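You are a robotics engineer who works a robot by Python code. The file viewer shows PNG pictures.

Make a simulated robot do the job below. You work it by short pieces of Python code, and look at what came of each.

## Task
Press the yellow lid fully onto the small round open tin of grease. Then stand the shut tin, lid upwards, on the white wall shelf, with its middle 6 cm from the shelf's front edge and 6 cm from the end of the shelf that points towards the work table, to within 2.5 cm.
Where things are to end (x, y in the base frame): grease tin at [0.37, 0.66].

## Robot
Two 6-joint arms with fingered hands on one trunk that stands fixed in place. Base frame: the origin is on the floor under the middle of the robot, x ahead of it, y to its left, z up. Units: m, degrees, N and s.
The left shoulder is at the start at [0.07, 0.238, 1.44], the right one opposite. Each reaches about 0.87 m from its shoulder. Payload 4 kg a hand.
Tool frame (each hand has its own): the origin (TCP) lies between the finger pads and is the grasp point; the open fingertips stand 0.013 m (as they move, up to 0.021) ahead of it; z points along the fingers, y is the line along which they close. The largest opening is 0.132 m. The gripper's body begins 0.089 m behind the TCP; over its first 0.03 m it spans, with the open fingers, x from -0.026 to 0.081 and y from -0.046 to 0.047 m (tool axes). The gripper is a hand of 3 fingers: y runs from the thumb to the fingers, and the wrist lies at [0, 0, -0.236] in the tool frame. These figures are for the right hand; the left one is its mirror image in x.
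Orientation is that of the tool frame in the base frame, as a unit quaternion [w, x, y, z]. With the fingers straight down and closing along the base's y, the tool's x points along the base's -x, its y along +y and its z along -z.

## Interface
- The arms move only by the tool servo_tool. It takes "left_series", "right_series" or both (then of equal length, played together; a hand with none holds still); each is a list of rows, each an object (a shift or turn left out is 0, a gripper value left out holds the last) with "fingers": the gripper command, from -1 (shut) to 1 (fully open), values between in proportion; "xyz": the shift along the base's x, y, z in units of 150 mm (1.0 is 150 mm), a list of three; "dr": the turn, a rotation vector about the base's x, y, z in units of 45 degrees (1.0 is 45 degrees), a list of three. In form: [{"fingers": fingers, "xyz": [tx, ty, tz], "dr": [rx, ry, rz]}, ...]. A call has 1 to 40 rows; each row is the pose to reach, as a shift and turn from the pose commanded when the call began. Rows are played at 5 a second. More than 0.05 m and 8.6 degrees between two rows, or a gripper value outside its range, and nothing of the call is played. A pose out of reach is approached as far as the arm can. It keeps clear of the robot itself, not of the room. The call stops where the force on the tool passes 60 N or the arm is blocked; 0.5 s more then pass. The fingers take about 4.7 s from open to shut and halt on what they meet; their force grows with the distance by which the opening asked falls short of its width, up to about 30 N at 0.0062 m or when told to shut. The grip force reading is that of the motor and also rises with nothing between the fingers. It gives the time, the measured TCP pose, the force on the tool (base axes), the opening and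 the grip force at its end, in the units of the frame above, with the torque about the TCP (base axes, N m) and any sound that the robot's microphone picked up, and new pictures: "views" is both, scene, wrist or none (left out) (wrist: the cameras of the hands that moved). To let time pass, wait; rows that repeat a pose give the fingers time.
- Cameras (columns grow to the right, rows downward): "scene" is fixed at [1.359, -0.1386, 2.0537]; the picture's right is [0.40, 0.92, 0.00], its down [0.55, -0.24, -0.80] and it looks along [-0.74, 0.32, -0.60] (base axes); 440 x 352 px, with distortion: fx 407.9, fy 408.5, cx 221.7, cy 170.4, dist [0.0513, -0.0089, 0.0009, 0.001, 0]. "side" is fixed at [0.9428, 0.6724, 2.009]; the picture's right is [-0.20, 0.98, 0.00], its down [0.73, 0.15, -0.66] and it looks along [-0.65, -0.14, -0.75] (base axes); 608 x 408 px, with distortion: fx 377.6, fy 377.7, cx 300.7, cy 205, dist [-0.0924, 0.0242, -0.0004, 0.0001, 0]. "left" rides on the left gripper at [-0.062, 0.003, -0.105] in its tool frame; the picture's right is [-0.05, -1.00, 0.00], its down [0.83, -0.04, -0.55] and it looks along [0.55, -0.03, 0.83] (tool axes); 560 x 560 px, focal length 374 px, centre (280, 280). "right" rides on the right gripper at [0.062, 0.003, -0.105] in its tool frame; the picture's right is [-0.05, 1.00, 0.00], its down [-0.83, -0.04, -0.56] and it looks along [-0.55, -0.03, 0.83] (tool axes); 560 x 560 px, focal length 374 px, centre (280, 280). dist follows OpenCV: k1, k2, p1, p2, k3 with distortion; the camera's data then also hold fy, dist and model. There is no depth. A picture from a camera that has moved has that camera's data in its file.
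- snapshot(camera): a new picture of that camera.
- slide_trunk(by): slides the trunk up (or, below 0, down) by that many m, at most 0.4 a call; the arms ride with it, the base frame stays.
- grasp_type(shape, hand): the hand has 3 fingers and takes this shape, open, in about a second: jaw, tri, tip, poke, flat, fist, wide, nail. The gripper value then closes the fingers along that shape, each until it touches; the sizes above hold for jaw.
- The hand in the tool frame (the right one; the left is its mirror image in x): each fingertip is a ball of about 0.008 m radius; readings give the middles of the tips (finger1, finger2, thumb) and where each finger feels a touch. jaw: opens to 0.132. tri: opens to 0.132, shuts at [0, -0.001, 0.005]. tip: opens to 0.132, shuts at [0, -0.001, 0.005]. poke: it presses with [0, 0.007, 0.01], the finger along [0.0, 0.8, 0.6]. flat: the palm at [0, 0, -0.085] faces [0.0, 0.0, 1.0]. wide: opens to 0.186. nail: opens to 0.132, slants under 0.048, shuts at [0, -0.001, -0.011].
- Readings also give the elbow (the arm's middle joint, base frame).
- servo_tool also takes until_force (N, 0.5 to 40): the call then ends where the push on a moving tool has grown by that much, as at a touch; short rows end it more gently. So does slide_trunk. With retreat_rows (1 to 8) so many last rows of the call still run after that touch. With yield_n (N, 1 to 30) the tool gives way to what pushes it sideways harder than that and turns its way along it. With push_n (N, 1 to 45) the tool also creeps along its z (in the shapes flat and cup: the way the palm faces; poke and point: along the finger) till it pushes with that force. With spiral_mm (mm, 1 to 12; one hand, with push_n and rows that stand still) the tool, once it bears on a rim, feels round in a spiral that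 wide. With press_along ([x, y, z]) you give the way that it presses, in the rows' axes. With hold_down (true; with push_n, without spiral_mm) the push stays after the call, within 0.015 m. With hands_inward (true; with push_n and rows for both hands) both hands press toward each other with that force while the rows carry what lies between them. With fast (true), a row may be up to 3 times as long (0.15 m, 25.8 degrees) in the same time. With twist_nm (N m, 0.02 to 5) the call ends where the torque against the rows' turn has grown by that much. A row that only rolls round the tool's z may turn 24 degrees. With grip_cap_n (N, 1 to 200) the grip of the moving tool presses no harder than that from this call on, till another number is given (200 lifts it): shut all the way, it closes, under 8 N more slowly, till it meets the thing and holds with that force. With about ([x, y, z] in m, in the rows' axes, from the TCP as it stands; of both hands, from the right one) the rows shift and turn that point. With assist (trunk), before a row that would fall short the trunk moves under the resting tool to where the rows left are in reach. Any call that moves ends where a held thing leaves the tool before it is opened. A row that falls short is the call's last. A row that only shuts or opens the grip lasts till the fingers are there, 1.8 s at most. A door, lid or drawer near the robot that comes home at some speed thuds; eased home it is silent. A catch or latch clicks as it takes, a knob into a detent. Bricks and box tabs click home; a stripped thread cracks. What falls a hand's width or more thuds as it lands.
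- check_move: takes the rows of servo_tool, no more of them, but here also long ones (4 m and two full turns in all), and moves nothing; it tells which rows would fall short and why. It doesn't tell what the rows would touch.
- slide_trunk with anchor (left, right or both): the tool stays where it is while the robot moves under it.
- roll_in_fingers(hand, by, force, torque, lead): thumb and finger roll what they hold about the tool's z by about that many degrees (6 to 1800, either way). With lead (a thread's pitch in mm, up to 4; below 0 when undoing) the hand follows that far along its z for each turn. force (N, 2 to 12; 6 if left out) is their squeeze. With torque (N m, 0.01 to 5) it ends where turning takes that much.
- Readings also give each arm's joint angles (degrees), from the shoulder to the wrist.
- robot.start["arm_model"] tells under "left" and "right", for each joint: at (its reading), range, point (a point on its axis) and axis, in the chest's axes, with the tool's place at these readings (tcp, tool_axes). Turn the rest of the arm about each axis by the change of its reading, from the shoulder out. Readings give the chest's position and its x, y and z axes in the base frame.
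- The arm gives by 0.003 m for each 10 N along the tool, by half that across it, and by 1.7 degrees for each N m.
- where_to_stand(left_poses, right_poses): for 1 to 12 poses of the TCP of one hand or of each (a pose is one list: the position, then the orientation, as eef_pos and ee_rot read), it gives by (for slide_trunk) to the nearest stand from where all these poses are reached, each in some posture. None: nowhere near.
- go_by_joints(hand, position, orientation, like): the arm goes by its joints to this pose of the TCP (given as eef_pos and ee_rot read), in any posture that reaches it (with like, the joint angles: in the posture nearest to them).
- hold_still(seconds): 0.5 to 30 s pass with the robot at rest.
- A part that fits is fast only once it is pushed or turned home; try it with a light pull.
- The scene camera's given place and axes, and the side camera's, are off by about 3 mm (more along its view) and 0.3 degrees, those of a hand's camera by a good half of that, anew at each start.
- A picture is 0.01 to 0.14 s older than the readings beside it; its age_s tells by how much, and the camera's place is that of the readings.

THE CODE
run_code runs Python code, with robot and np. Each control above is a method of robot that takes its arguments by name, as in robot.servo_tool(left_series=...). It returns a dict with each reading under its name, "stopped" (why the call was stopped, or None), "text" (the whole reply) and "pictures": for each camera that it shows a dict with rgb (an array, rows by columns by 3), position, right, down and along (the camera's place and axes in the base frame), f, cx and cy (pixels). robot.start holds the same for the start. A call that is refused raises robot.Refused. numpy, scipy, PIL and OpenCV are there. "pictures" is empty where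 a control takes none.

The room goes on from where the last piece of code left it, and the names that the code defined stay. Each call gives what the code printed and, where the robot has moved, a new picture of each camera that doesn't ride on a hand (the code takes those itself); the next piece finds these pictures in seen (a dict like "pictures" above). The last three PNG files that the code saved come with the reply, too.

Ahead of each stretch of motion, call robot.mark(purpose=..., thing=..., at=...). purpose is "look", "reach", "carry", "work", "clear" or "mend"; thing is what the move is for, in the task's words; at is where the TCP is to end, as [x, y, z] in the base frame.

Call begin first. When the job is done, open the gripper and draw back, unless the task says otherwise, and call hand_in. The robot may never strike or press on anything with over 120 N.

Request:
begin()

```text
The code runs in /workdir/runs/start0.
time_s: 0.0
left_eef_pos: [0.3661, 0.4072, 1.5063]
left_ee_rot: [-0.001, 0.0, 1.0, 0.0]
left_wrist_force: [0.0, 0.1, 0.2]
left_wrist_torque: [0.0, 0.03, 0.04]
left_finger_gap: 0.1321
left_grip_force: 0.1
left_shape: jaw
left_fingertips: [[-0.0116, 0.0738, 0.0053], [0.0117, 0.0744, 0.0055], [-0.0003, -0.0754, 0.0035]]
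left_joint angles: [11.4, 144.9, 0.0, 100.1, -34.4, 93.0, -84.2]
left_elbow: [0.0432, 0.4198, 1.7045]
right_eef_pos: [0.6559, -0.2373, 1.1594]
right_ee_rot: [-0.001, 0.0, 1.0, -0.001]
right_wrist_force: [0.2, 0.3, 0.1]
right_wrist_torque: [-0.02, -0.01, -0.03]
right_finger_gap: 0.1319
right_grip_force: 0.0
right_shape: jaw
right_fingertips: [[0.0132, 0.0743, 0.0051], [-0.0123, 0.0738, 0.0043], [-0.0008, -0.0745, 0.0044]]
right_joint angles: [57.1, 0.0, 0.0, 58.3, 0.0, -115.2, -90.0]
right_elbow: [0.3542, -0.2384, 1.2883]
trunk travel left (down, up): [-0.885, 0.055]
chest position: [0.0039, 0.0014, 1.4392]
chest axes: [[1.0, 0.0, -0.0026], [0.0, 1.0, -0.0007], [0.0026, 0.0007, 1.0]]
at 0 s; pictures: scene, side
```

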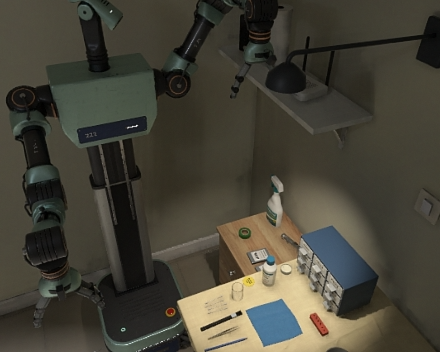

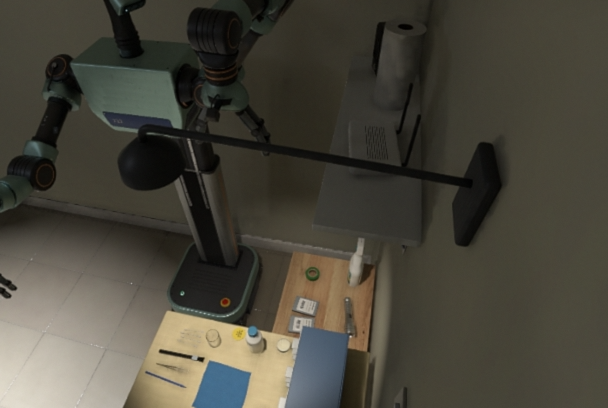

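```python
import numpy as np, cv2
from PIL import Image
print(robot.start.keys())
print(robot.start['text'])
print(robot.start['arm_model'])
P={}
for c in ['scene','side','left','right']:
    r=robot.snapshot(camera=c)
    P[c]=r['pictures'][c]
    print(c,{k:v for k,v in P[c].items() if k!='rgb'})
def save(img,name,box=None,s=1,gam=1.0):
    a=np.asarray(img)
    if box: a=a[box[1]:box[3],box[0]:box[2]]
    if gam!=1: a=(255*(a/255.)**gam).astype(np.uint8)
    a=cv2.resize(a.astype(np.uint8),None,fx=s,fy=s,interpolation=cv2.INTER_CUBIC)
    Image.fromarray(a).save(name)
save(P['scene']['rgb'],'a.png',s=3,gam=.7)
save(P['side']['rgb'],'b.png',s=2.2,gam=.7)
save(P['left']['rgb'],'c.png',s=2,gam=.8)
```

```text
dict_keys(['stopped', 'text', 'time_s', 'left_eef_pos', 'left_ee_rot', 'left_wrist_force', 'left_wrist_torque', 'left_finger_gap', 'left_grip_force', 'left_shape', 'left_fingertips', 'left_joint angles', 'left_elbow', 'right_eef_pos', 'right_ee_rot', 'right_wrist_force', 'right_wrist_torque', 'right_finger_gap', 'right_grip_force', 'right_shape', 'right_fingertips', 'right_joint angles', 'right_elbow', 'trunk travel left (down, up)', 'chest position', 'chest axes', 'pictures', 'arm_model'])
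time_s: 0.0
left_eef_pos: [0.3661, 0.4072, 1.5063]
left_ee_rot: [-0.001, 0.0, 1.0, 0.0]
left_wrist_force: [0.0, 0.1, 0.2]
left_wrist_torque: [0.0, 0.03, 0.04]
left_finger_gap: 0.1321
left_grip_force: 0.1
left_shape: jaw
left_fingertips: [[-0.0116, 0.0738, 0.0053], [0.0117, 0.0744, 0.0055], [-0.0003, -0.0754, 0.0035]]
left_joint angles: [11.4, 144.9, 0.0, 100.1, -34.4, 93.0, -84.2]
left_elbow: [0.0432, 0.4198, 1.7045]
right_eef_pos: [0.6559, -0.2373, 1.1594]
right_ee_rot: [-0.001, 0.0, 1.0, -0.001]
right_wrist_force: [0.2, 0.3, 0.1]
right_wrist_torque: [-0.02, -0.01, -0.03]
right_finger_gap: 0.1319
right_grip_force: 0.0
right_shape: jaw
right_fingertips: [[0.0132, 0.0743, 0.0051], [-0.0123, 0.0738, 0.0043], [-0.0008, -0.0745, 0.0044]]
right_joint angles: [57.1, 0.0, 0.0, 58.3, 0.0, -115.2, -90.0]
right_elbow: [0.3542, -0.2384, 1.2883]
trunk travel left (down, up): [-0.885, 0.055]
chest position: [0.0039, 0.0014, 1.4392]
chest axes: [[1.0, 0.0, -0.0026], [0.0, 1.0, -0.0007], [0.0026, 0.0007, 1.0]]
{'left': {'at': [11.41, 144.92, 0.0, 100.14, -34.36, 92.98, -84.19], 'range': [[-66.0, 170.0], [-23.0, 147.0], [0.0, 0.0], [2.0, 144.0], [-164.0, 164.0], [-115.0, 115.0], [-172.0, 172.0]], 'point': [[0.0663, 0.1668, 0.0007], [0.0663, 0.2366, 0.0008], [0.0505, 0.2919, 0.0779], [0.0431, 0.4207, 0.2639], [0.1437, 0.4274, 0.2942], [0.3567, 0.4057, 0.3062], [0.357, 0.4057, 0.2512]], 'axis': [[0.0, -1.0, -0.0007], [0.9797, -0.0001, 0.2003], [0.0, 0.0, 0.0], [0.1151, 0.8187, -0.5625], [-0.9933, 0.1012, -0.056], [0.1013, 0.9949, 0.0011], [-0.0041, -0.0007, 1.0]], 'slides': [False, False, False, False, False, False, False], 'tcp': [0.3577, 0.4058, 0.0699], 'tool_axes': [[-1.0, 0.0, -0.0041], [0.0, 1.0, 0.0007], [0.0041, 0.0007, -1.0]]}, 'right': {'at': [57.07, -0.01, 0.0, 58.26, -0.03, -115.25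, -90.03], 'range': [[-66.0, 170.0], [-23.0, 147.0], [0.0, 0.0], [2.0, 144.0], [-164.0, 164.0], [-115.0, 115.0], [-172.0, 172.0]], 'point': [[0.0663, -0.1689, 0.0005], [0.0663, -0.2387, 0.0004], [0.1471, -0.2386, -0.0516], [0.352, -0.2385, -0.148], [0.456, -0.2385, -0.1315], [0.6496, -0.2386, -0.0392], [0.6499, -0.2386, -0.0942]], 'axis': [[0.0, -1.0, -0.0007], [-0.5414, 0.0006, -0.8408], [0.0, 0.0, 0.0], [0.0002, -1.0, -0.0008], [0.9027, -0.0002, 0.4302], [-0.0001, -1.0, -0.0003], [0.0041, 0.0003, -1.0]], 'slides': [False, False, False, False, False, False, False], 'tcp': [0.6506, -0.2385, -0.2756], 'tool_axes': [[-1.0, -0.0004, -0.0041], [-0.0004, 1.0, 0.0003], [0.0041, 0.0003, -1.0]]}}
scene {'position': array([ 1.359 , -0.1386,  2.0537]), 'right': array([0.3972, 0.9177, 0.    ]), 'down': array([ 0.5479, -0.2371, -0.8022]), 'along': array([-0.7363,  0.3186, -0.597 ]), 'f': 407.9, 'cx': 221.7, 'cy': 170.4, 'fy': 408.5, 'dist': array([ 0.0513, -0.0089,  0.0009,  0.001 ,  0.    ]), 'model': 'radial', 'age_s': 0.065}
side {'position': array([0.9428, 0.6724, 2.009 ]), 'right': array([-0.2034,  0.9791,  0.    ]), 'down': array([ 0.7317,  0.152 , -0.6645]), 'along': array([-0.6506, -0.1351, -0.7473]), 'f': 377.6, 'cx': 300.7, 'cy': 205.0, 'fy': 377.7, 'dist': array([-0.0924,  0.0242, -0.0004,  0.0001,  0.    ]), 'model': 'radial', 'age_s': 0.093}
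left {'position': array([0.4269, 0.4115, 1.6121]), 'right': array([ 5.150e-02, -9.987e-01,  1.000e-04]), 'down': array([-0.83  , -0.0428,  0.5561]), 'along': array([-0.5553, -0.0287, -0.8311]), 'f': 373.6, 'cx': 280.0, 'cy': 280.0, 'age_s': 0.036}
right {'position': array([ 0.5949, -0.2338,  1.2648]), 'right': array([ 0.0509,  0.9987, -0.002 ]), 'down': array([ 0.832 , -0.0413,  0.5532]), 'along': array([ 0.5524, -0.0298, -0.833 ]), 'f': 373.6, 'cx': 280.0, 'cy': 280.0, 'age_s': 0.034}
at 0 s; pictures: a.png, b.png, c.png
```

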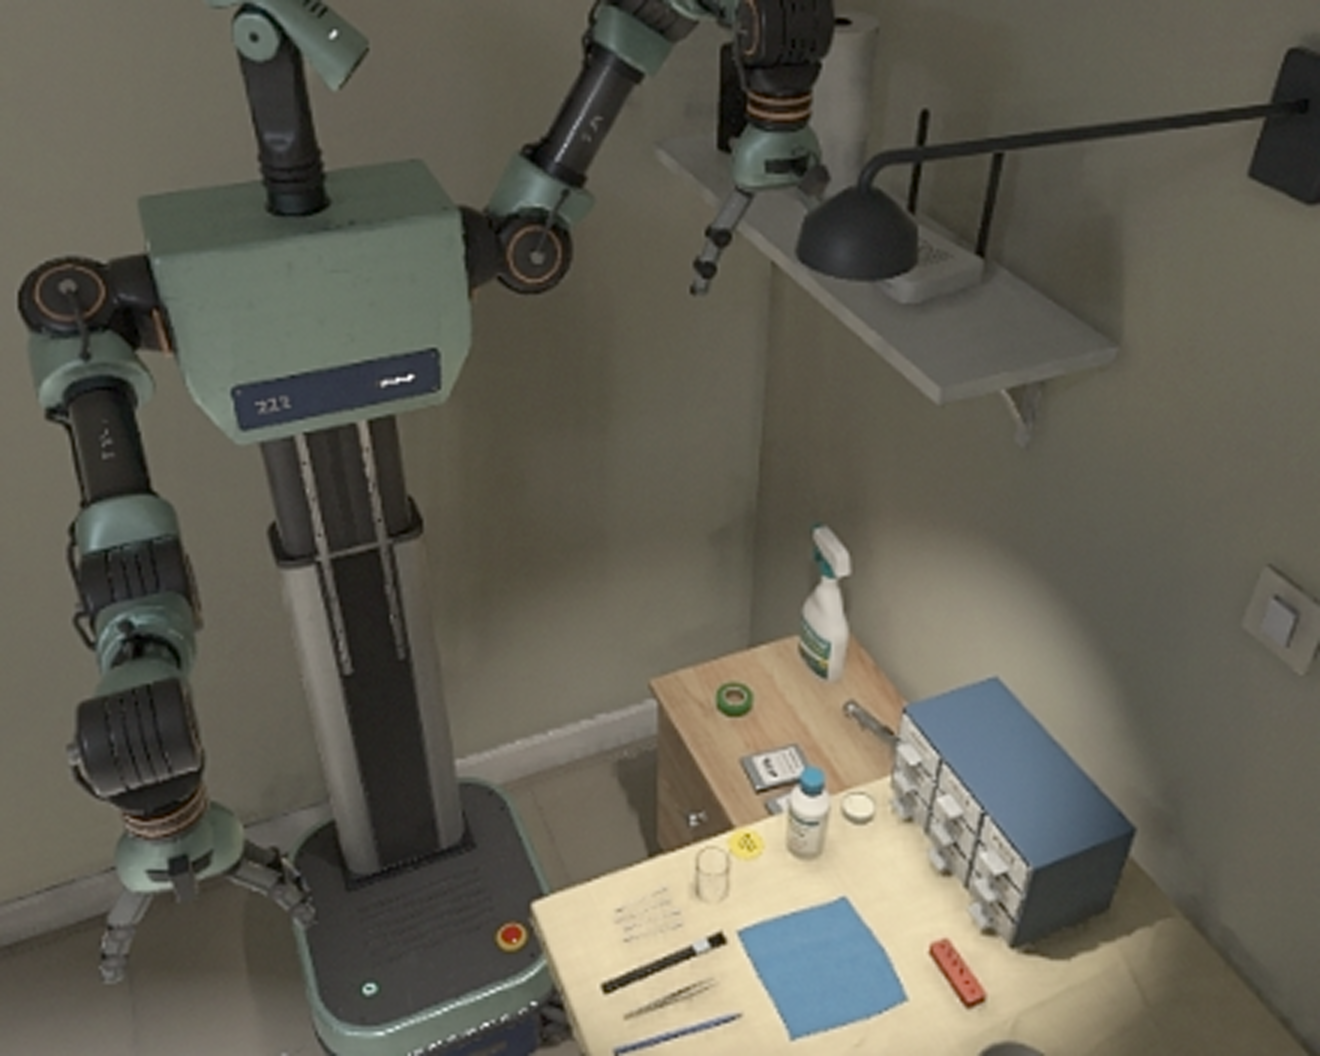

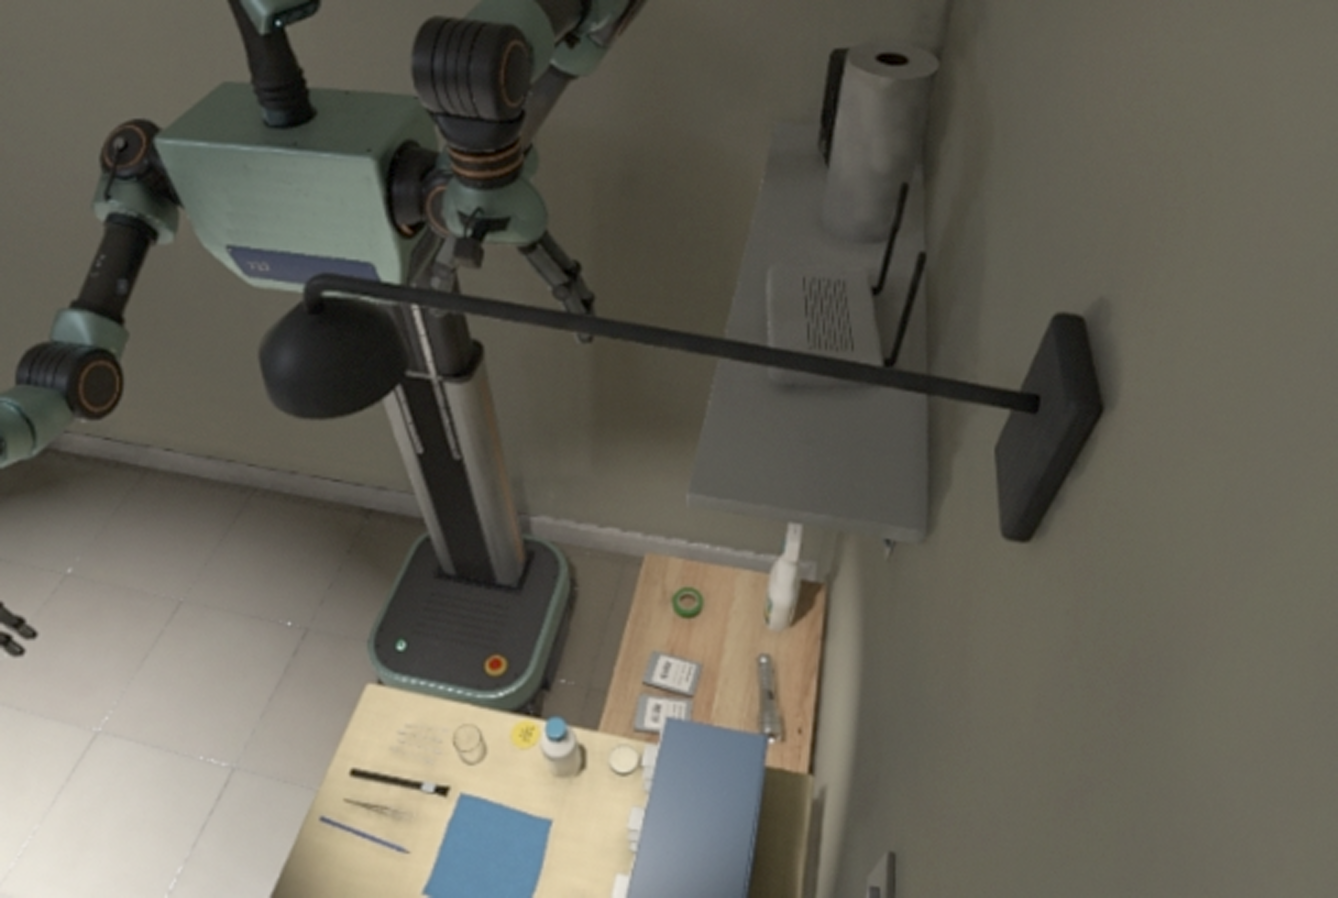

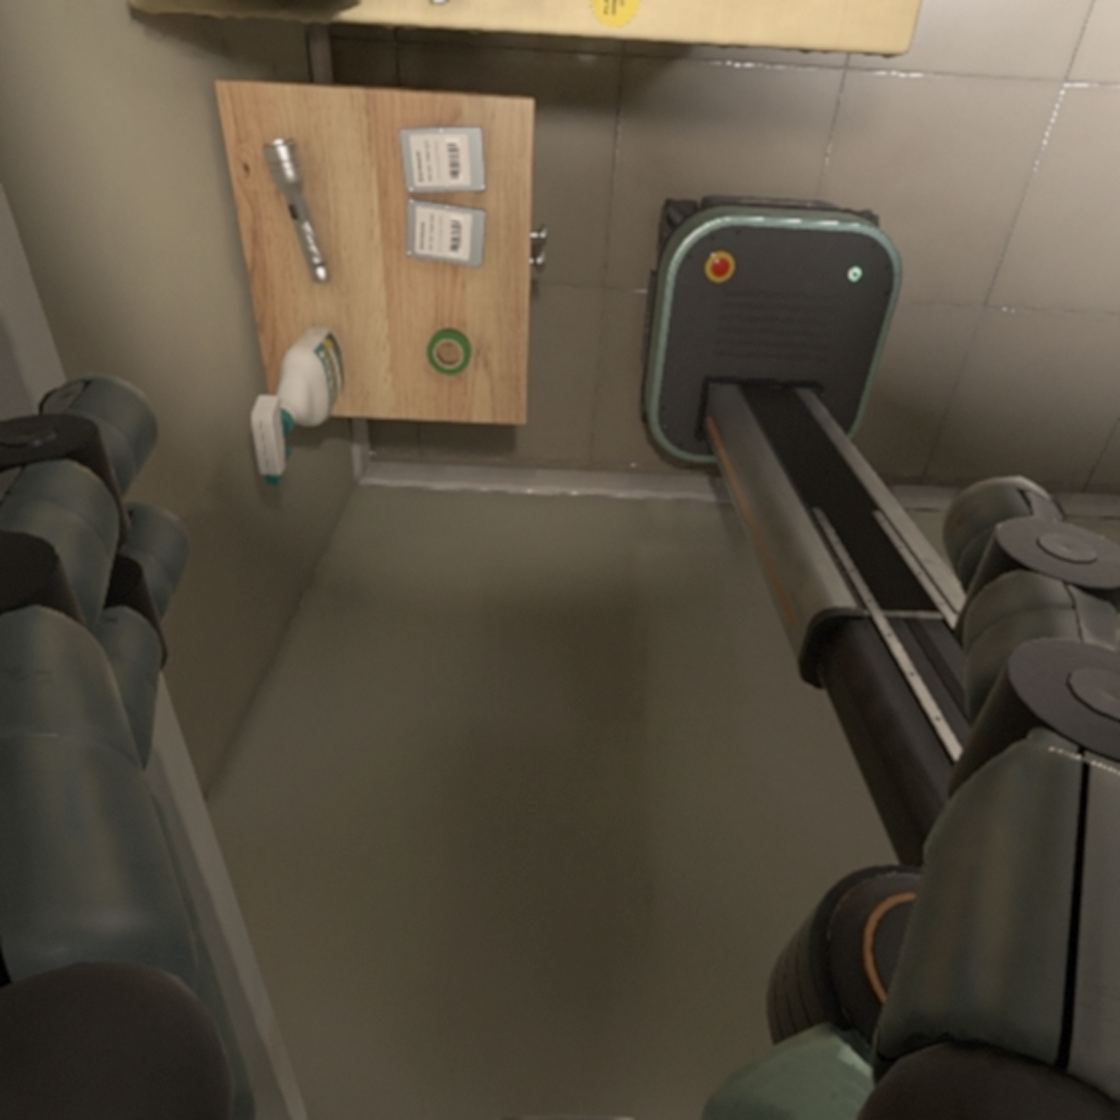

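```python
save(P['scene']['rgb'],'a.png',box=(215,235,325,315),s=10)
save(P['side']['rgb'],'b.png',box=(195,305,315,385),s=10)
save(P['right']['rgb'],'c.png',s=2,gam=.8)
```

```text
at 0 s; pictures: a.png, b.png, c.png
```

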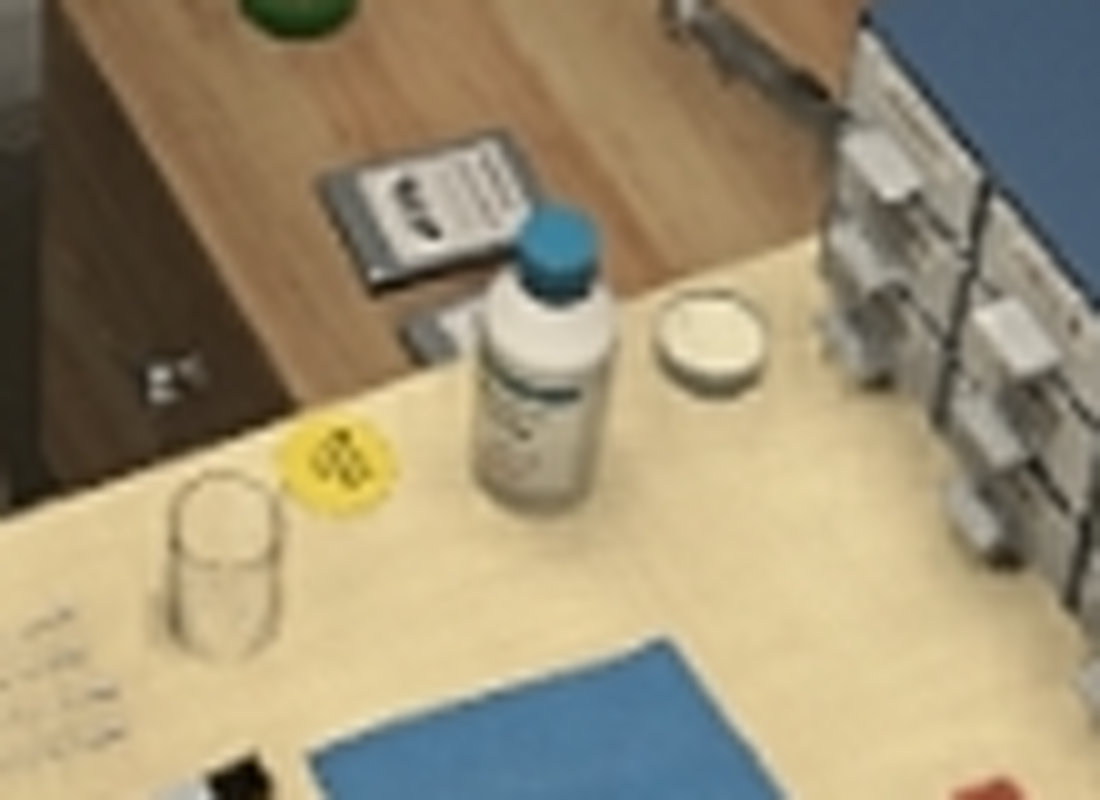

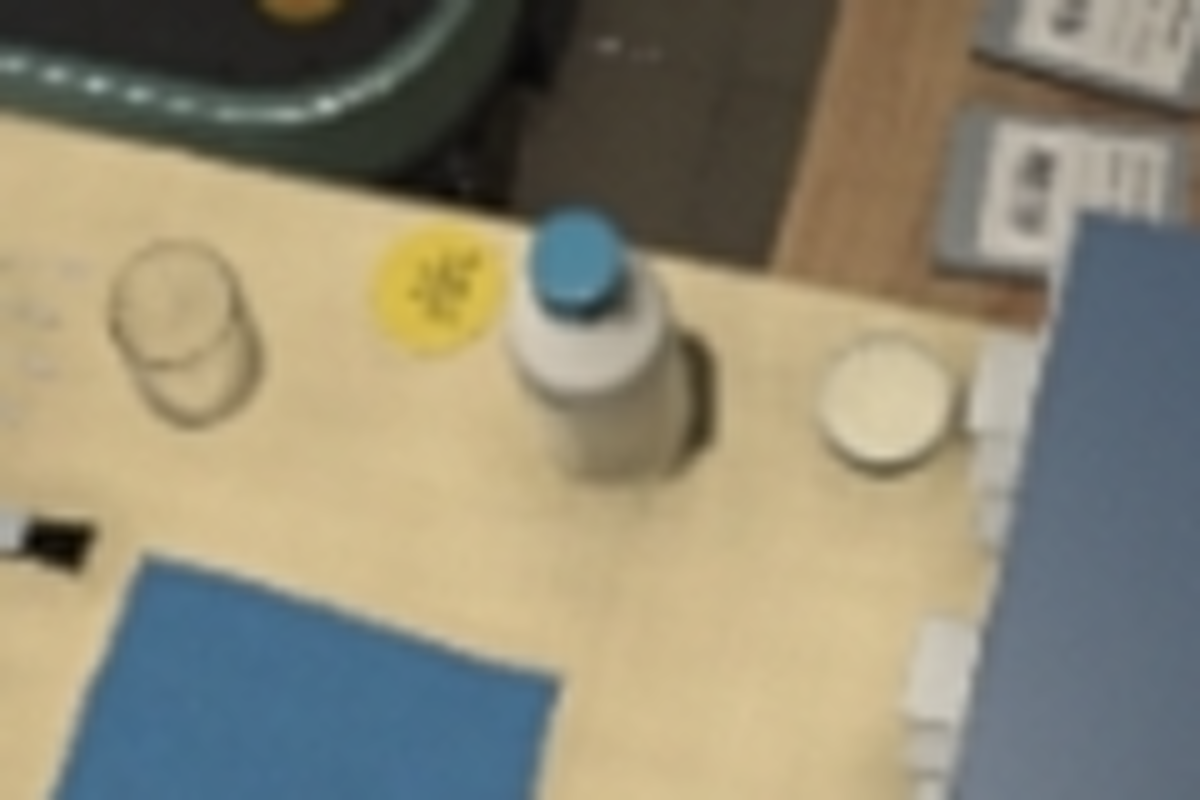

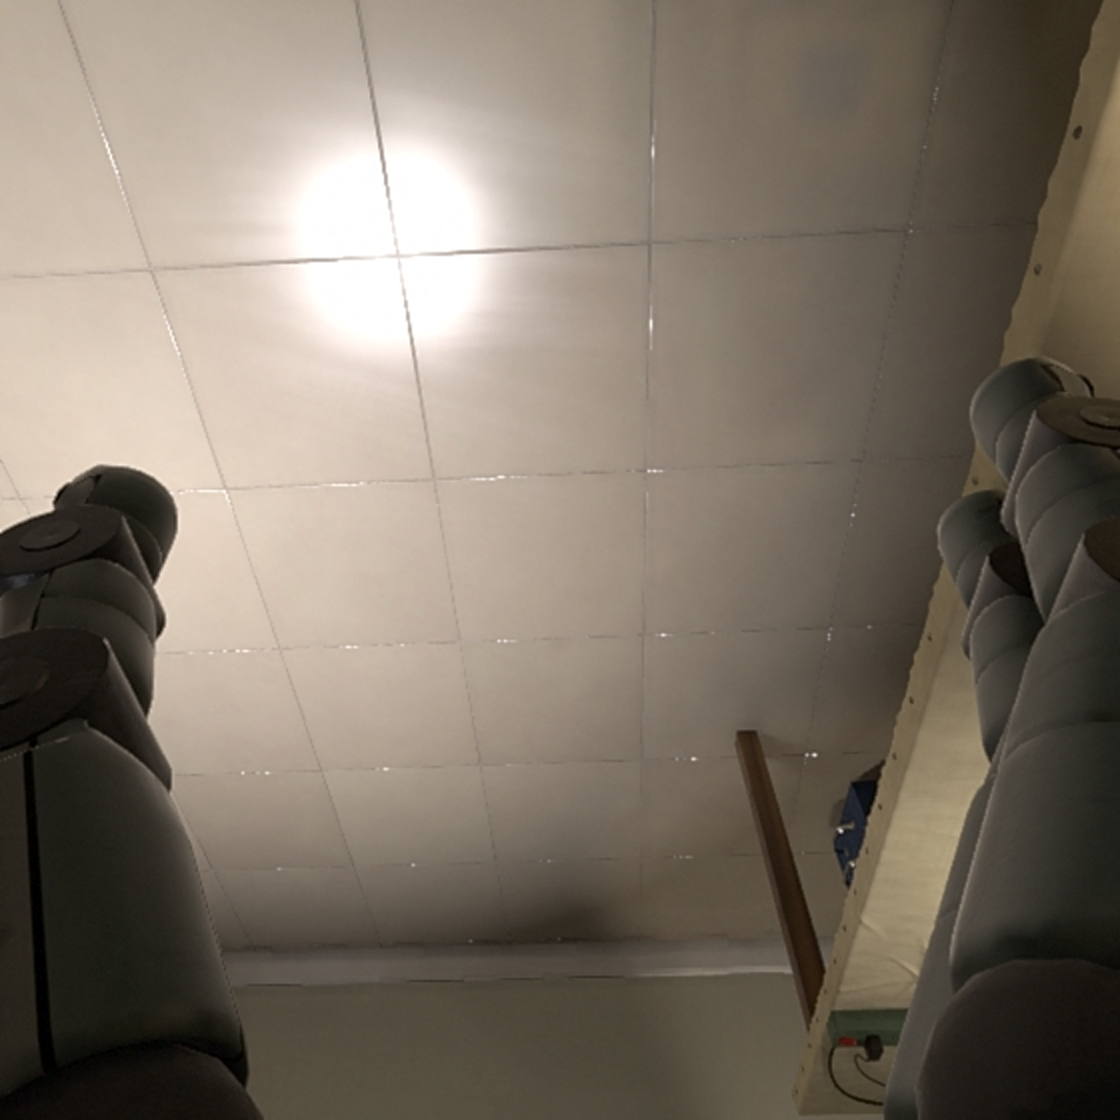

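```python
from scipy.spatial.transform import Rotation as Rot
from scipy.optimize import least_squares
def K(p): return np.array([[p['f'],0,p['cx']],[0,p.get('fy',p['f']),p['cy']],[0,0,1.]])
def ray(p,uv):
    d=np.array(p.get('dist',np.zeros(5)),float)
    n=cv2.undistortPoints(np.array([[uv]],float),K(p),d)[0,0]
    v=n[0]*np.array(p['right'])+n[1]*np.array(p['down'])+np.array(p['along'])
    return np.array(p['position'],float),v/np.linalg.norm(v)
def proj(p,X):
    X=np.atleast_2d(X).astype(float)-p['position']
    Xc=X@np.array([p['right'],p['down'],p['along']]).T
    d=np.array(p.get('dist',np.zeros(5)),float)
    return cv2.projectPoints(Xc,np.zeros(3),np.zeros(3),K(p),d)[0][:,0]
def tri(*obs):
    A=np.zeros((3,3));b=np.zeros(3);L=[]
    for p,uv in obs:
        o,v=ray(p,uv);M=np.eye(3)-np.outer(v,v);A+=M;b+=M@o;L.append((o,M))
    X=np.linalg.solve(A,b)
    return X.round(4),[round(float(np.linalg.norm(M@(X-o))),4) for o,M in L]
def onz(p,uv,z):
    o,v=ray(p,uv);return (o+v*(z-o[2])/v[2])
S,D,L=P['scene'],P['side'],P['left']
a=lambda x,y:(215+x/10,235+y/10); b=lambda x,y:(195+x/10,305+y/10)
print('lid',tri((S,a(338,463)),(D,b(440,288))))
print('lid3',tri((S,a(338,463)),(D,b(440,288)),(L,(308,1))))
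print('tin top',tri((S,a(711,332)),(D,b(886,398))))
print('bottle cap',tri((S,a(559,237)),(D,b(577,255))))
print('glass top',tri((S,a(226,518)),(D,b(174,303))))
print('cloth1',tri((S,a(308,753)),(D,b(147,553))))
print('cloth2',tri((S,a(667,638)),(D,b(562,680))))
print('drawer top corner',tri((S,a(862,18)),(D,b(1076,210))))
a3=lambda x,y:(x/3,y/3); b2=lambda x,y:(x/2.2,y/2.2)
print('table corner',tri((S,a3(532,903)),(D,b2(367,685)),(L,(908/2,52/2))))
print('shelf front corner top',tri((S,a3(941,390)),(D,b2(691,492))))
print('shelf back corner top',tri((S,a3(1117,345)),(D,b2(926,530))))
print('shelf far front corner top',tri((S,a3(657,145)),(D,b2(775,122))))
print('lamp elbow',tri((S,a3(872,162)),(D,b2(318,283))))
print('lamp wall',tri((S,a3(1303,105)),(D,b2(1036,404))))
print('lamp shade',tri((S,a3(857,245)),(D,b2(333,362))))
print('antenna1 top',tri((S,a3(924,111)),(D,b2(905,184))))
print('antenna2 top',tri((S,a3(999,152)),(D,b2(921,254))))
print('antenna2 base',tri((S,a3(982,258)),(D,b2(889,364))))
print('router corner',tri((S,a3(905,292)),(D,b2(772,375))))
```

```text
lid (array([0.4769, 0.3598, 0.7697]), [0.0043, 0.0043])
lid3 (array([0.4745, 0.361 , 0.7661]), [0.0043, 0.005, 0.0022])
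tin top (array([0.4863, 0.5186, 0.7808]), [0.0046, 0.0046])
bottle cap (array([0.5056, 0.43  , 0.8968]), [0.0038, 0.0038])
glass top (array([0.5211, 0.2901, 0.825 ]), [0.0045, 0.0045])
cloth1 (array([0.5852, 0.2933, 0.7693]), [0.0037, 0.0037])
cloth2 (array([0.594 , 0.437 , 0.7681]), [0.0045, 0.0045])
drawer top corner (array([0.4689, 0.5793, 0.9159]), [0.0026, 0.0026])
table corner (array([0.4502, 0.0816, 0.7646]), [0.0065, 0.0054, 0.0039])
shelf front corner top (array([0.4237, 0.5944, 1.3606]), [0.002, 0.002])
shelf back corner top (array([0.4282, 0.8258, 1.3662]), [0.0025, 0.0025])
shelf far front corner top (array([-0.3581,  0.5913,  1.3696]), [0.0022, 0.0022])
lamp elbow (array([0.5758, 0.3759, 1.6997]), [0.003, 0.003])
lamp wall (array([0.579 , 0.8126, 1.6837]), [0.0022, 0.0022])
lamp shade (array([0.5795, 0.3678, 1.6346]), [0.0027, 0.0027])
antenna1 top (array([0.0804, 0.7686, 1.5317]), [0.0034, 0.0034])
antenna2 top (array([0.2115, 0.7864, 1.5255]), [0.001, 0.001])
antenna2 base (array([0.2264, 0.7798, 1.3945]), [0.0035, 0.0035])
router corner (array([0.2566, 0.6534, 1.385 ]), [0.0065, 0.0065])
at 0 s; pictures: none, as the robot has not moved
```

```python
AM=robot.start['arm_model']['left']
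q0=np.array(AM['at']);RNG=np.array(AM['range']);PT=np.array(AM['point']);AX=np.array(AM['axis'])
CH0=np.array(robot.start['chest position']);CA=np.array(robot.start['chest axes']).T
def fk(q,dz=0):
    R=np.eye(3);t=np.zeros(3);pts=[]
    for i in range(7):
        pts.append(R@PT[i]+t)
        if i==2: continue
        Ri=Rot.from_rotvec(AX[i]/np.linalg.norm(AX[i])*np.radians(q[i]-q0[i])).as_matrix()
        ti=PT[i]-Ri@PT[i]
        t=R@ti+t;R=R@Ri
    p=R@np.array(AM['tcp'])+t;Rt=R@np.array(AM['tool_axes']).T
    c=CH0+[0,0,dz]
    return CA@p+c,CA@Rt,np.array([CA@x+c for x in pts])
R0=np.diag([-1.,1,-1])
def Ryaw(y): return Rot.from_euler('z',y,degrees=True).as_matrix()@R0
IDX=[0,1,3,4,5,6]
def ik(p,R,qi,dz=0):
    def f(x):
        q=np.zeros(7);q[IDX]=x
        pp,RR,_=fk(q,dz)
        return np.r_[pp-p,0.2*Rot.from_matrix(RR@R.T).as_rotvec()]
    s=least_squares(f,np.array(qi)[IDX],x_scale=10)
    q=np.zeros(7);q[IDX]=s.x
    return q,np.linalg.norm(s.fun)
print(fk(q0))
np.set_printoptions(precision=4,suppress=True,linewidth=150)
def track(p0,y0,d0,p1,y1,d1,q,n=20):
    for s in np.linspace(0,1,n+1)[1:]:
        q,e=ik(np.array(p0)*(1-s)+np.array(p1)*s,Ryaw(y0*(1-s)+y1*s),q,d0*(1-s)+d1*s)
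    return q,e
ps=np.array(robot.start['left_eef_pos'])
for dz in [-0.2,-0.3,-0.4,-0.5]:
    q,e=track(ps,0,0,[0.476,0.36,0.78],255,dz,q0);print(dz,'lid',q.round(1),round(e,4),fk(q,dz)[2][3])
    q,e=track([0.476,0.36,0.78],255,dz,[0.486,0.519,0.79],240,dz,q);print(dz,'tin',q.round(1),round(e,4),fk(q,dz)[2][3])
for dz in [0.05,0,-0.1,-0.2]:
    q,e=track(ps,0,0,[0.366,0.656,1.38],240,dz,q0);print(dz,'shelf',q.round(1),round(e,4),fk(q,dz)[2][3])
```

```text
(array([0.36178174, 0.40724893, 1.50788592]), array([[-1.00001066e+00,  1.82000000e-06,  1.50000000e-03],
       [-2.87000000e-06,  1.00000049e+00,  0.00000000e+00],
       [-1.50000000e-03,  0.00000000e+00, -1.00001115e+00]]), array([[0.07020182, 0.16820049, 1.43961086],
       [0.07020208, 0.23800056, 1.439662  ],
       [0.05460254, 0.29335453, 1.51676437],
       [0.04768614, 0.42228473, 1.70269345],
       [0.14836492, 0.42900594, 1.7327272 ],
       [0.36139612, 0.40731434, 1.74418859],
       [0.36155312, 0.40727584, 1.68918781]]))
-0.2 lid [-70.4 158.4   0.   93.6 -26.2  16.3 169.8] 0.0 [0.3609 0.3563 1.3115]
-0.2 tin [-73.3 140.2   0.   73.6 -20.9  31.1 129.5] 0.0 [0.3146 0.4434 1.2818]
-0.3 lid [-52.8 153.9   0.  103.4 -37.8  25.8 178.5] 0.0 [0.3174 0.3793 1.2899]
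-0.3 tin [-53.2 133.3   0.   83.5 -41.1  41.5 142.8] 0.0 [0.2642 0.4713 1.2475]
-0.4 lid [-36.6 151.3   0.  107.5 -38.   38.7 178.3] 0.0 [0.2619 0.3918 1.2477]
-0.4 tin [-36.2 129.9   0.   87.2 -48.6  55.7 147.4] 0.0 [0.2156 0.4841 1.1878]
-0.5 lid [-23.5 152.3   0.  106.  -32.4  52.6 174.3] 0.0 [0.211  0.387  1.1879]
-0.5 tin [-24.7 131.9   0.   85.  -46.5  68.7 146. ] 0.0 [0.1868 0.4765 1.1218]
0.05 shelf [ 22.8  90.    0.   76.9 -95.3 113.5 135.9] 0.0062 [0.0978 0.5586 1.5012]
0 shelf [ 12.2 104.8   0.   74.8 -79.  105.6 134.7] 0.0 [0.0822 0.548  1.5258]
-0.1 shelf [ -1.9 124.4   0.   59.5 -58.6 105.  124.3] 0.0 [0.1062 0.5025 1.5197]
-0.2 shelf [-23.5 138.    0.   22.2 -44.5 118.7 105. ] 0.0 [0.1924 0.4527 1.4461]
at 0 s; pictures: none, as the robot has not moved
```

```python
print('handle1 a',tri((S,a(843,140)),(D,b(980,340))))
print('handle1 b',tri((S,a(885,200)),(D,b(968,430))))
print('handle2 a',tri((S,a(972,312)),(D,b(922,620))))
print('handle2 b',tri((S,a(1020,375)),(D,b(905,718))))
for n,u in [('lid l',b(373,290)),('lid r',b(505,290)),('lid t',b(440,222)),('lid b',b(435,355))]: print(n,onz(D,u,0.77))
for n,u in [('tin l',b(818,400)),('tin r',b(955,402)),('tin t',b(890,332)),('tin b',b(883,462))]: print(n,onz(D,u,0.78))
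for n,u in [('bot l',b(510,330)),('bot r',b(672,330))]: print(n,onz(D,u,0.85))
save(P['scene']['rgb'],'a.png',box=(205,0,315,110),s=9,gam=.6)
save(P['side']['rgb'],'b.png',box=(170,40,300,170),s=8,gam=.6)
save(P['scene']['rgb'],'c.png',box=(15,220,125,335),s=9,gam=.6)
```

```text
handle1 a (array([0.5021, 0.5556, 0.8895]), [0.0052, 0.0052])
handle1 b (array([0.5284, 0.5578, 0.8832]), [0.0047, 0.0047])
handle2 a (array([0.5872, 0.557 , 0.8847]), [0.0049, 0.0049])
handle2 b (array([0.6153, 0.5584, 0.8815]), [0.0044, 0.0044])
lid l [0.4868 0.3399 0.77  ]
lid r [0.4772 0.3839 0.77  ]
lid t [0.4585 0.3549 0.77  ]
lid b [0.5042 0.3675 0.77  ]
tin l [0.4957 0.4988 0.78  ]
tin r [0.487  0.5433 0.78  ]
tin t [0.468  0.5168 0.78  ]
tin b [0.5116 0.5247 0.78  ]
bot l [0.5196 0.408  0.85  ]
bot r [0.5088 0.4581 0.85  ]
at 0 s; pictures: a.png, b.png, c.png
```

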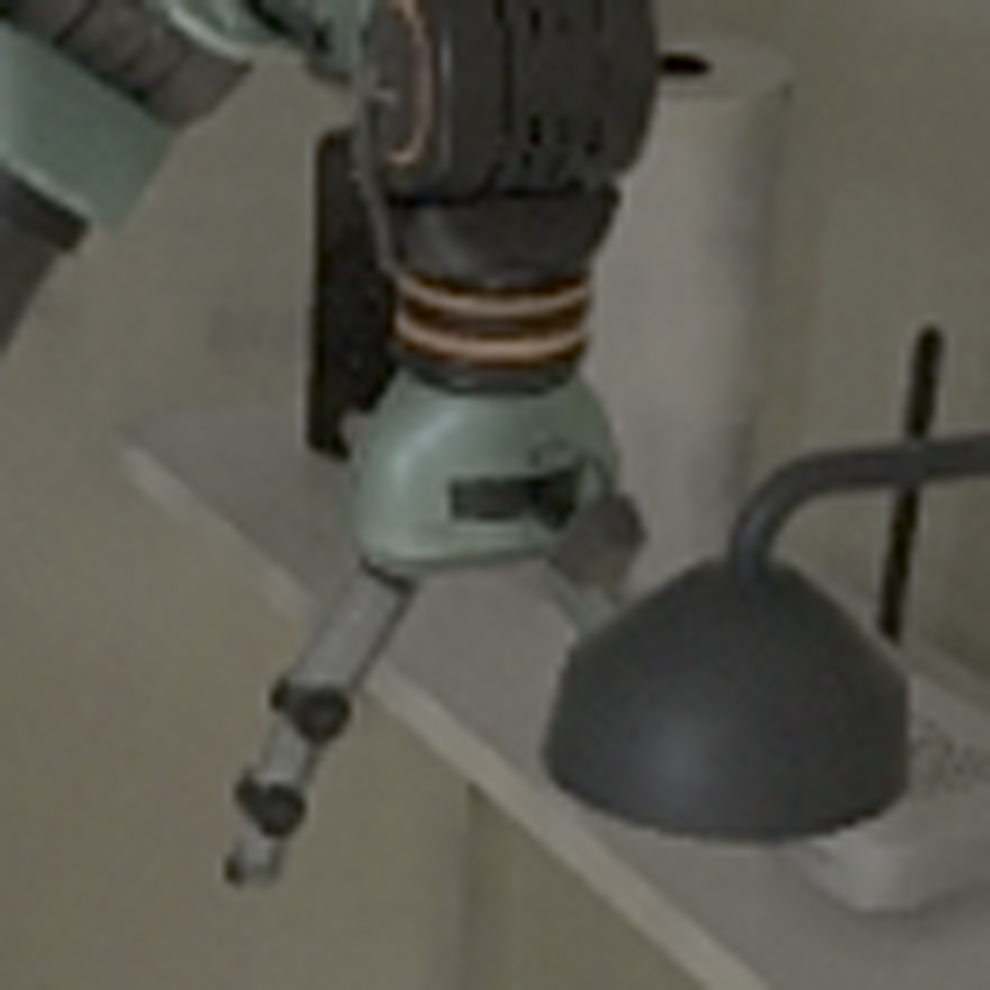

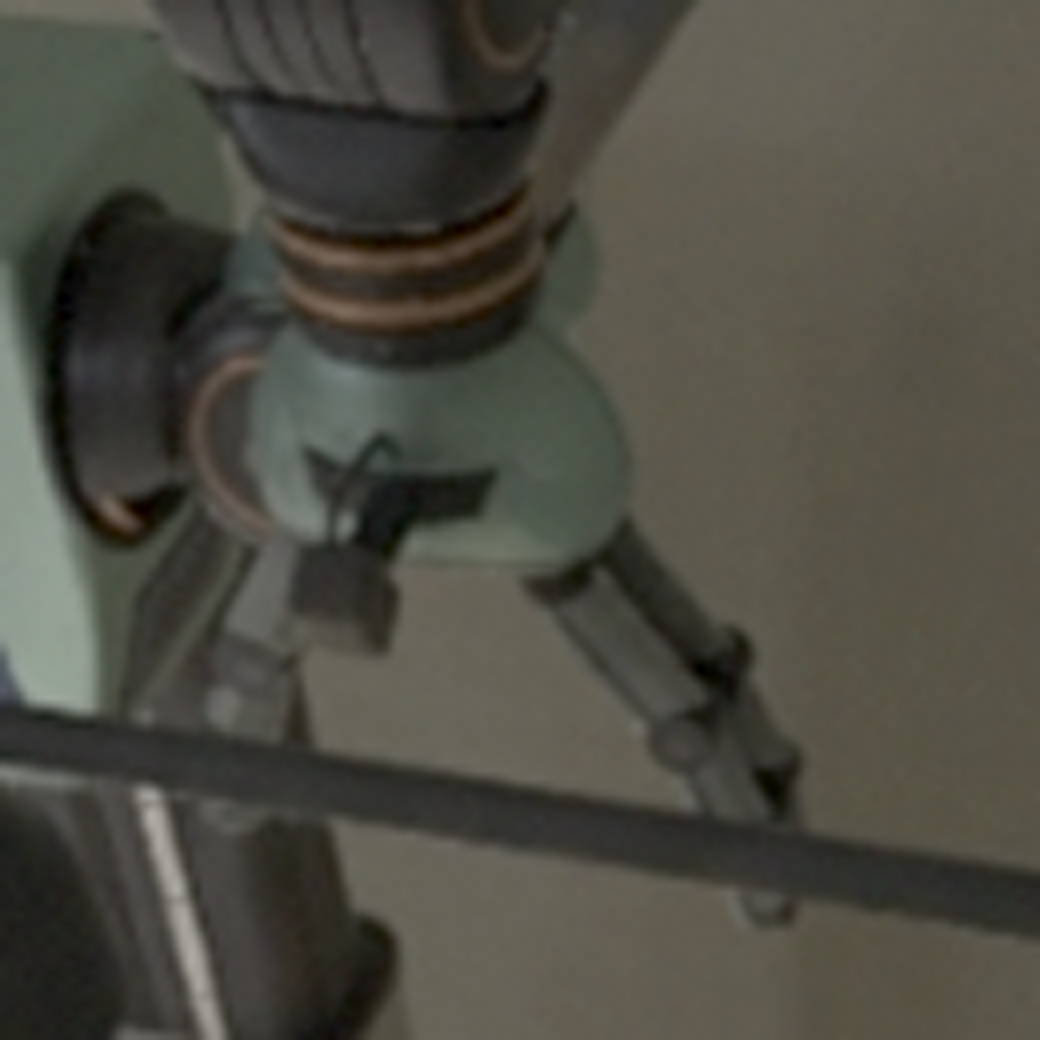

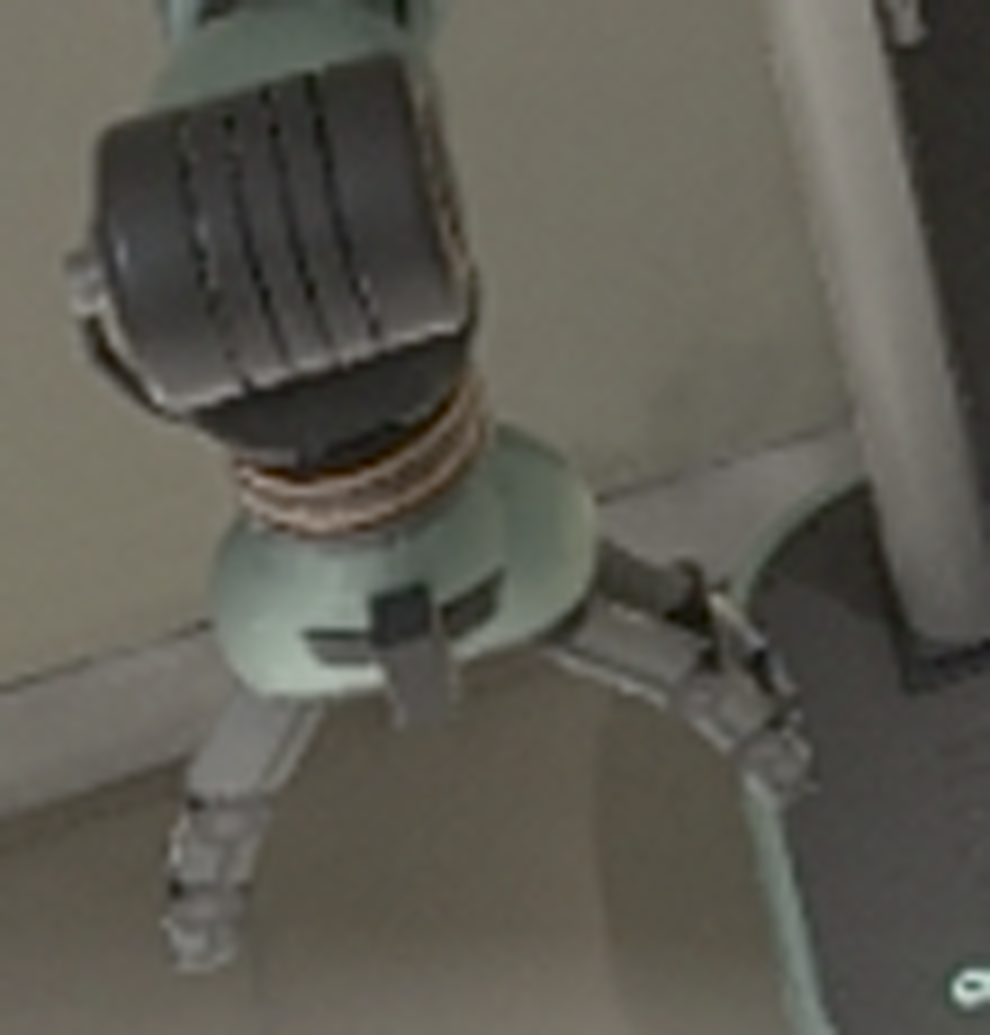

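```python
from scipy.interpolate import CubicSpline, PchipInterpolator
def g2f(g): return float(np.clip(g/0.066-1,-1,1))
def ease(n):
    # trapezoid-like profile
    k=min(3,max(1,n//3))
    v=np.array([min(1,(i+1)/(k+1),(n-i)/(k+1)) for i in range(n)])
    return np.cumsum(v)/v.sum()
def mkrows(dp,dyaw=0,n=10,f0=None,f1=None,drv=None):
    rows=[]
    for s in ease(n):
        rv=np.array([0,0,dyaw]) if drv is None else np.array(drv)
        r={'xyz':list(map(float,np.array(dp)*s/0.15)),'dr':list(map(float,rv*s/45))}
        if f1 is not None: r['fingers']=float(f0+(f1-f0)*s) if f0 is not None else float(f1)
        rows.append(r)
    return rows
def show(r):
    for l in r['text'].split('\n'):
        if not l.startswith('right_') and not l.startswith('chest axes'): print(l)
def Rof(r):
    w,x,y,z=r['left_ee_rot'];return Rot.from_quat([x,y,z,w]).as_matrix()
rows=mkrows([0.476-0.3661,0.36-0.4072,0.92-1.1063],242,32,1,g2f(0.064))
print(robot.check_move(left_series=rows)['text'])
```

```text
left hand would fall short: row 19, 20, 21, 22, 23, 24, 25, 26, 27, 28, 29, 30, 31, 32 (row 19: joint 2 at its end (1 is at the shoulder); short by 0.004 m and 3.0 degrees; no clear posture reaches the last pose from here; it does with the tool turned by [-7.0, -13.0, 0.0] degrees about the base axes; with assist the robot looks for a place from which the rows are in reach)
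left fingertips at the last pose, as now bent (base frame): [[0.533, 0.314, 1.316], [0.545, 0.336, 1.316], [0.408, 0.395, 1.317]]
at 0 s; pictures: scene, side
```

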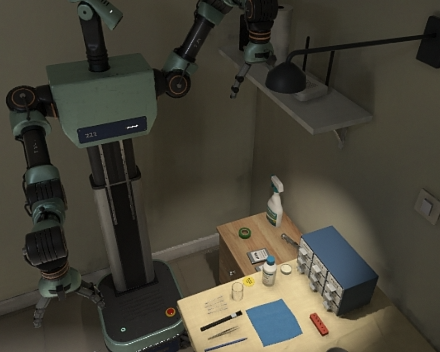

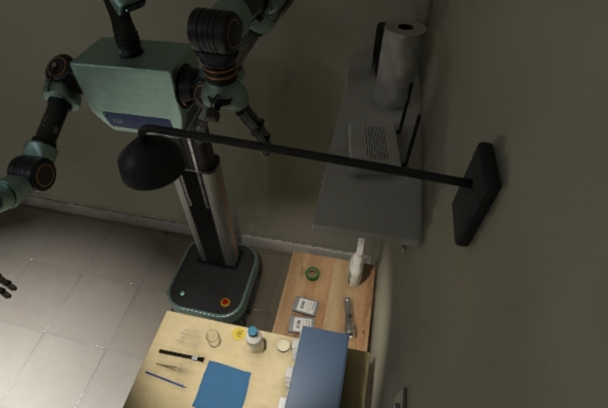

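```python
for dz in [-0.15,-0.2,-0.25,-0.3,-0.35,-0.4]:
    for nm,p,y in [('abv',[0.472,0.36,0.92],255),('lid',[0.472,0.36,0.78],255),('abt',[0.482,0.519,0.93],240),('tin',[0.482,0.519,0.79],240)]:
        q,e=ik(np.array(p),Ryaw(y),[20,25,0,80,25,-80,-20],dz)
        print(dz,nm,q.round(1),round(e,4),fk(q,dz)[2][3])
```

```text
-0.15 abv [  17.4   26.2    0.   103.5   29.  -119.4   -8.2] 0.0 [0.1848 0.3797 1.0242]
-0.15 lid [ 10.8  19.5   0.   87.4  19.4 -98.3 -15.9] 0.0 [0.1561 0.3452 0.9985]
-0.15 abt [  21.    46.9    0.    83.7   45.3 -106.7  -34.8] 0.0 [0.1768 0.472  1.0959]
-0.15 tin [ 18.4  36.5   0.   66.8  34.4 -89.4 -43.6] 0.0 [0.1797 0.4287 1.0545]
-0.2 abv [  22.2   28.1    0.   106.6   32.8 -126.5   -5.4] 0.0 [0.2046 0.3887 0.989 ]
-0.2 lid [  12.    22.     0.    94.5   22.4 -106.2  -13.3] 0.0 [0.1613 0.358  0.9551]
-0.2 abt [  24.8   49.6    0.    86.6   48.4 -112.6  -32.8] 0.0 [0.1847 0.4819 1.0635]
-0.2 tin [ 18.   40.4   0.   74.5  38.3 -96.  -40. ] 0.0 [0.174  0.4458 1.0167]
-0.25 abv [  28.1   29.2    0.   108.2   36.3 -133.5   -2.9] 0.0 [0.2284 0.3941 0.9568]
-0.25 lid [  14.5   24.4    0.   100.1   25.9 -113.6  -10.5] 0.0 [0.1723 0.3706 0.9146]
-0.25 abt [  30.2   51.     0.    88.    50.1 -119.   -31.8] 0.0 [0.1977 0.4871 1.0304]
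-0.25 tin [  19.1   44.2    0.    80.3   42.3 -102.   -36.9] 0.0 [0.1737 0.4614 0.9822]
-0.3 abv [  35.1   29.3    0.   108.5   39.  -140.4   -0.9] 0.0 [0.2552 0.3949 0.928 ]
-0.3 lid [  18.3   26.6    0.   104.2   29.7 -120.8   -7.6] 0.0 [0.1884 0.3817 0.8769]
-0.3 abt [  37.2   50.9    0.    87.9   49.7 -125.9  -32. ] 0.0 [0.2163 0.4869 0.9969]
-0.3 tin [  21.7   47.5    0.    84.4   46.  -107.8  -34.3] 0.0 [0.178  0.4743 0.9494]
-0.35 abv [  42.9   28.5    0.   107.3   40.3 -147.2    0.2] 0.0 [0.2837 0.391  0.9035]
-0.35 lid [  23.3   28.3    0.   107.    33.5 -127.9   -4.9] 0.0 [0.2091 0.3901 0.8423]
-0.35 abt [  45.6   49.4    0.    86.4   46.8 -133.2  -33.7] 0.0 [0.2402 0.4814 0.9651]
-0.35 tin [  25.8   49.9    0.    87.    48.9 -113.8  -32.5] 0.0 [0.1869 0.4833 0.9169]
-0.4 abv [  51.2   26.9    0.   104.7   39.6 -153.6   -0. ] 0.0 [0.3118 0.383  0.884 ]
-0.4 lid [  29.4   29.3    0.   108.4   36.9 -134.9   -2.4] 0.0 [0.2336 0.3947 0.8107]
-0.4 abt [  55.    46.7    0.    83.5   40.7 -140.3  -37.5] 0.0 [0.2676 0.4712 0.9381]
-0.4 tin [  31.5   51.1    0.    88.1   50.2 -120.3  -31.7] 0.0 [0.201  0.4874 0.8837]
at 0 s; pictures: none, as the robot has not moved
```

```python
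def Rlean(yaw,tilt,off=0):
    # wrist leans towards direction yaw+off (camera side) by tilt degrees
    d=np.radians(yaw+off);ax=np.array([-np.sin(d),np.cos(d),0])
    return Rot.from_rotvec(ax*np.radians(tilt)).as_matrix()@Ryaw(yaw)
def rows_from(poses,p0,Rs,fing=None):
    rows=[];prev=np.zeros(3)
    for i,(p,R) in enumerate(poses):
        rv=Rot.from_matrix(R@Rs.T).as_rotvec(degrees=True)
        n=np.linalg.norm(rv)
        if n>1e-6:
            alt=rv/n*(n-360)
            if np.linalg.norm(alt-prev)<np.linalg.norm(rv-prev): rv=alt
        prev=rv
        r={'xyz':[float(x) for x in (np.array(p)-p0)/0.15],'dr':[float(x) for x in rv/45]}
        if fing is not None: r['fingers']=float(fing[i])
        rows.append(r)
    return rows
p_s=np.array([0.3661,0.4072,1.1063])
for tilt in [3,4,5,6,7,8]:
    R=Rlean(115,tilt);pl=np.array([0.476,0.36,0.78]);pa=pl-R[:,2]*0.14
    q,e=ik(pl-[0.004,0,0],R,[-36,148,0,107,-38,38,40],-0.4)
    t=robot.check_move(left_series=rows_from([(pa,R),(pl,R)],p_s,R0))['text']
    print(tilt,q.round(1),t.split('\n')[0])
```

```text
3 [-35.  147.4   0.  108.8 -39.6  38.1  37.8] left hand would fall short: row 1 (row 1: joint 2 at its end (1 is at the shoulder); short by 0.021 m and 11.0 degrees; no clear posture reaches the last pose from here; it does with the tool turned by [6.0, -14.0, 1.0] degrees about the base axes; with assist the robot looks for a place from which the rows are in reach)
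4 [-34.7 146.3   0.  108.9 -39.7  38.   37.3] every row is in reach
5 [-34.4 145.2   0.  109.  -39.8  37.9  36.7] every row is in reach
6 [-34.1 144.    0.  109.1 -39.9  37.7  36.2] every row is in reach
7 [-33.8 142.9   0.  109.1 -40.   37.6  35.6] every row is in reach
8 [-33.5 141.7   0.  109.2 -40.1  37.6  35.1] every row is in reach
at 0 s; pictures: scene, side
```

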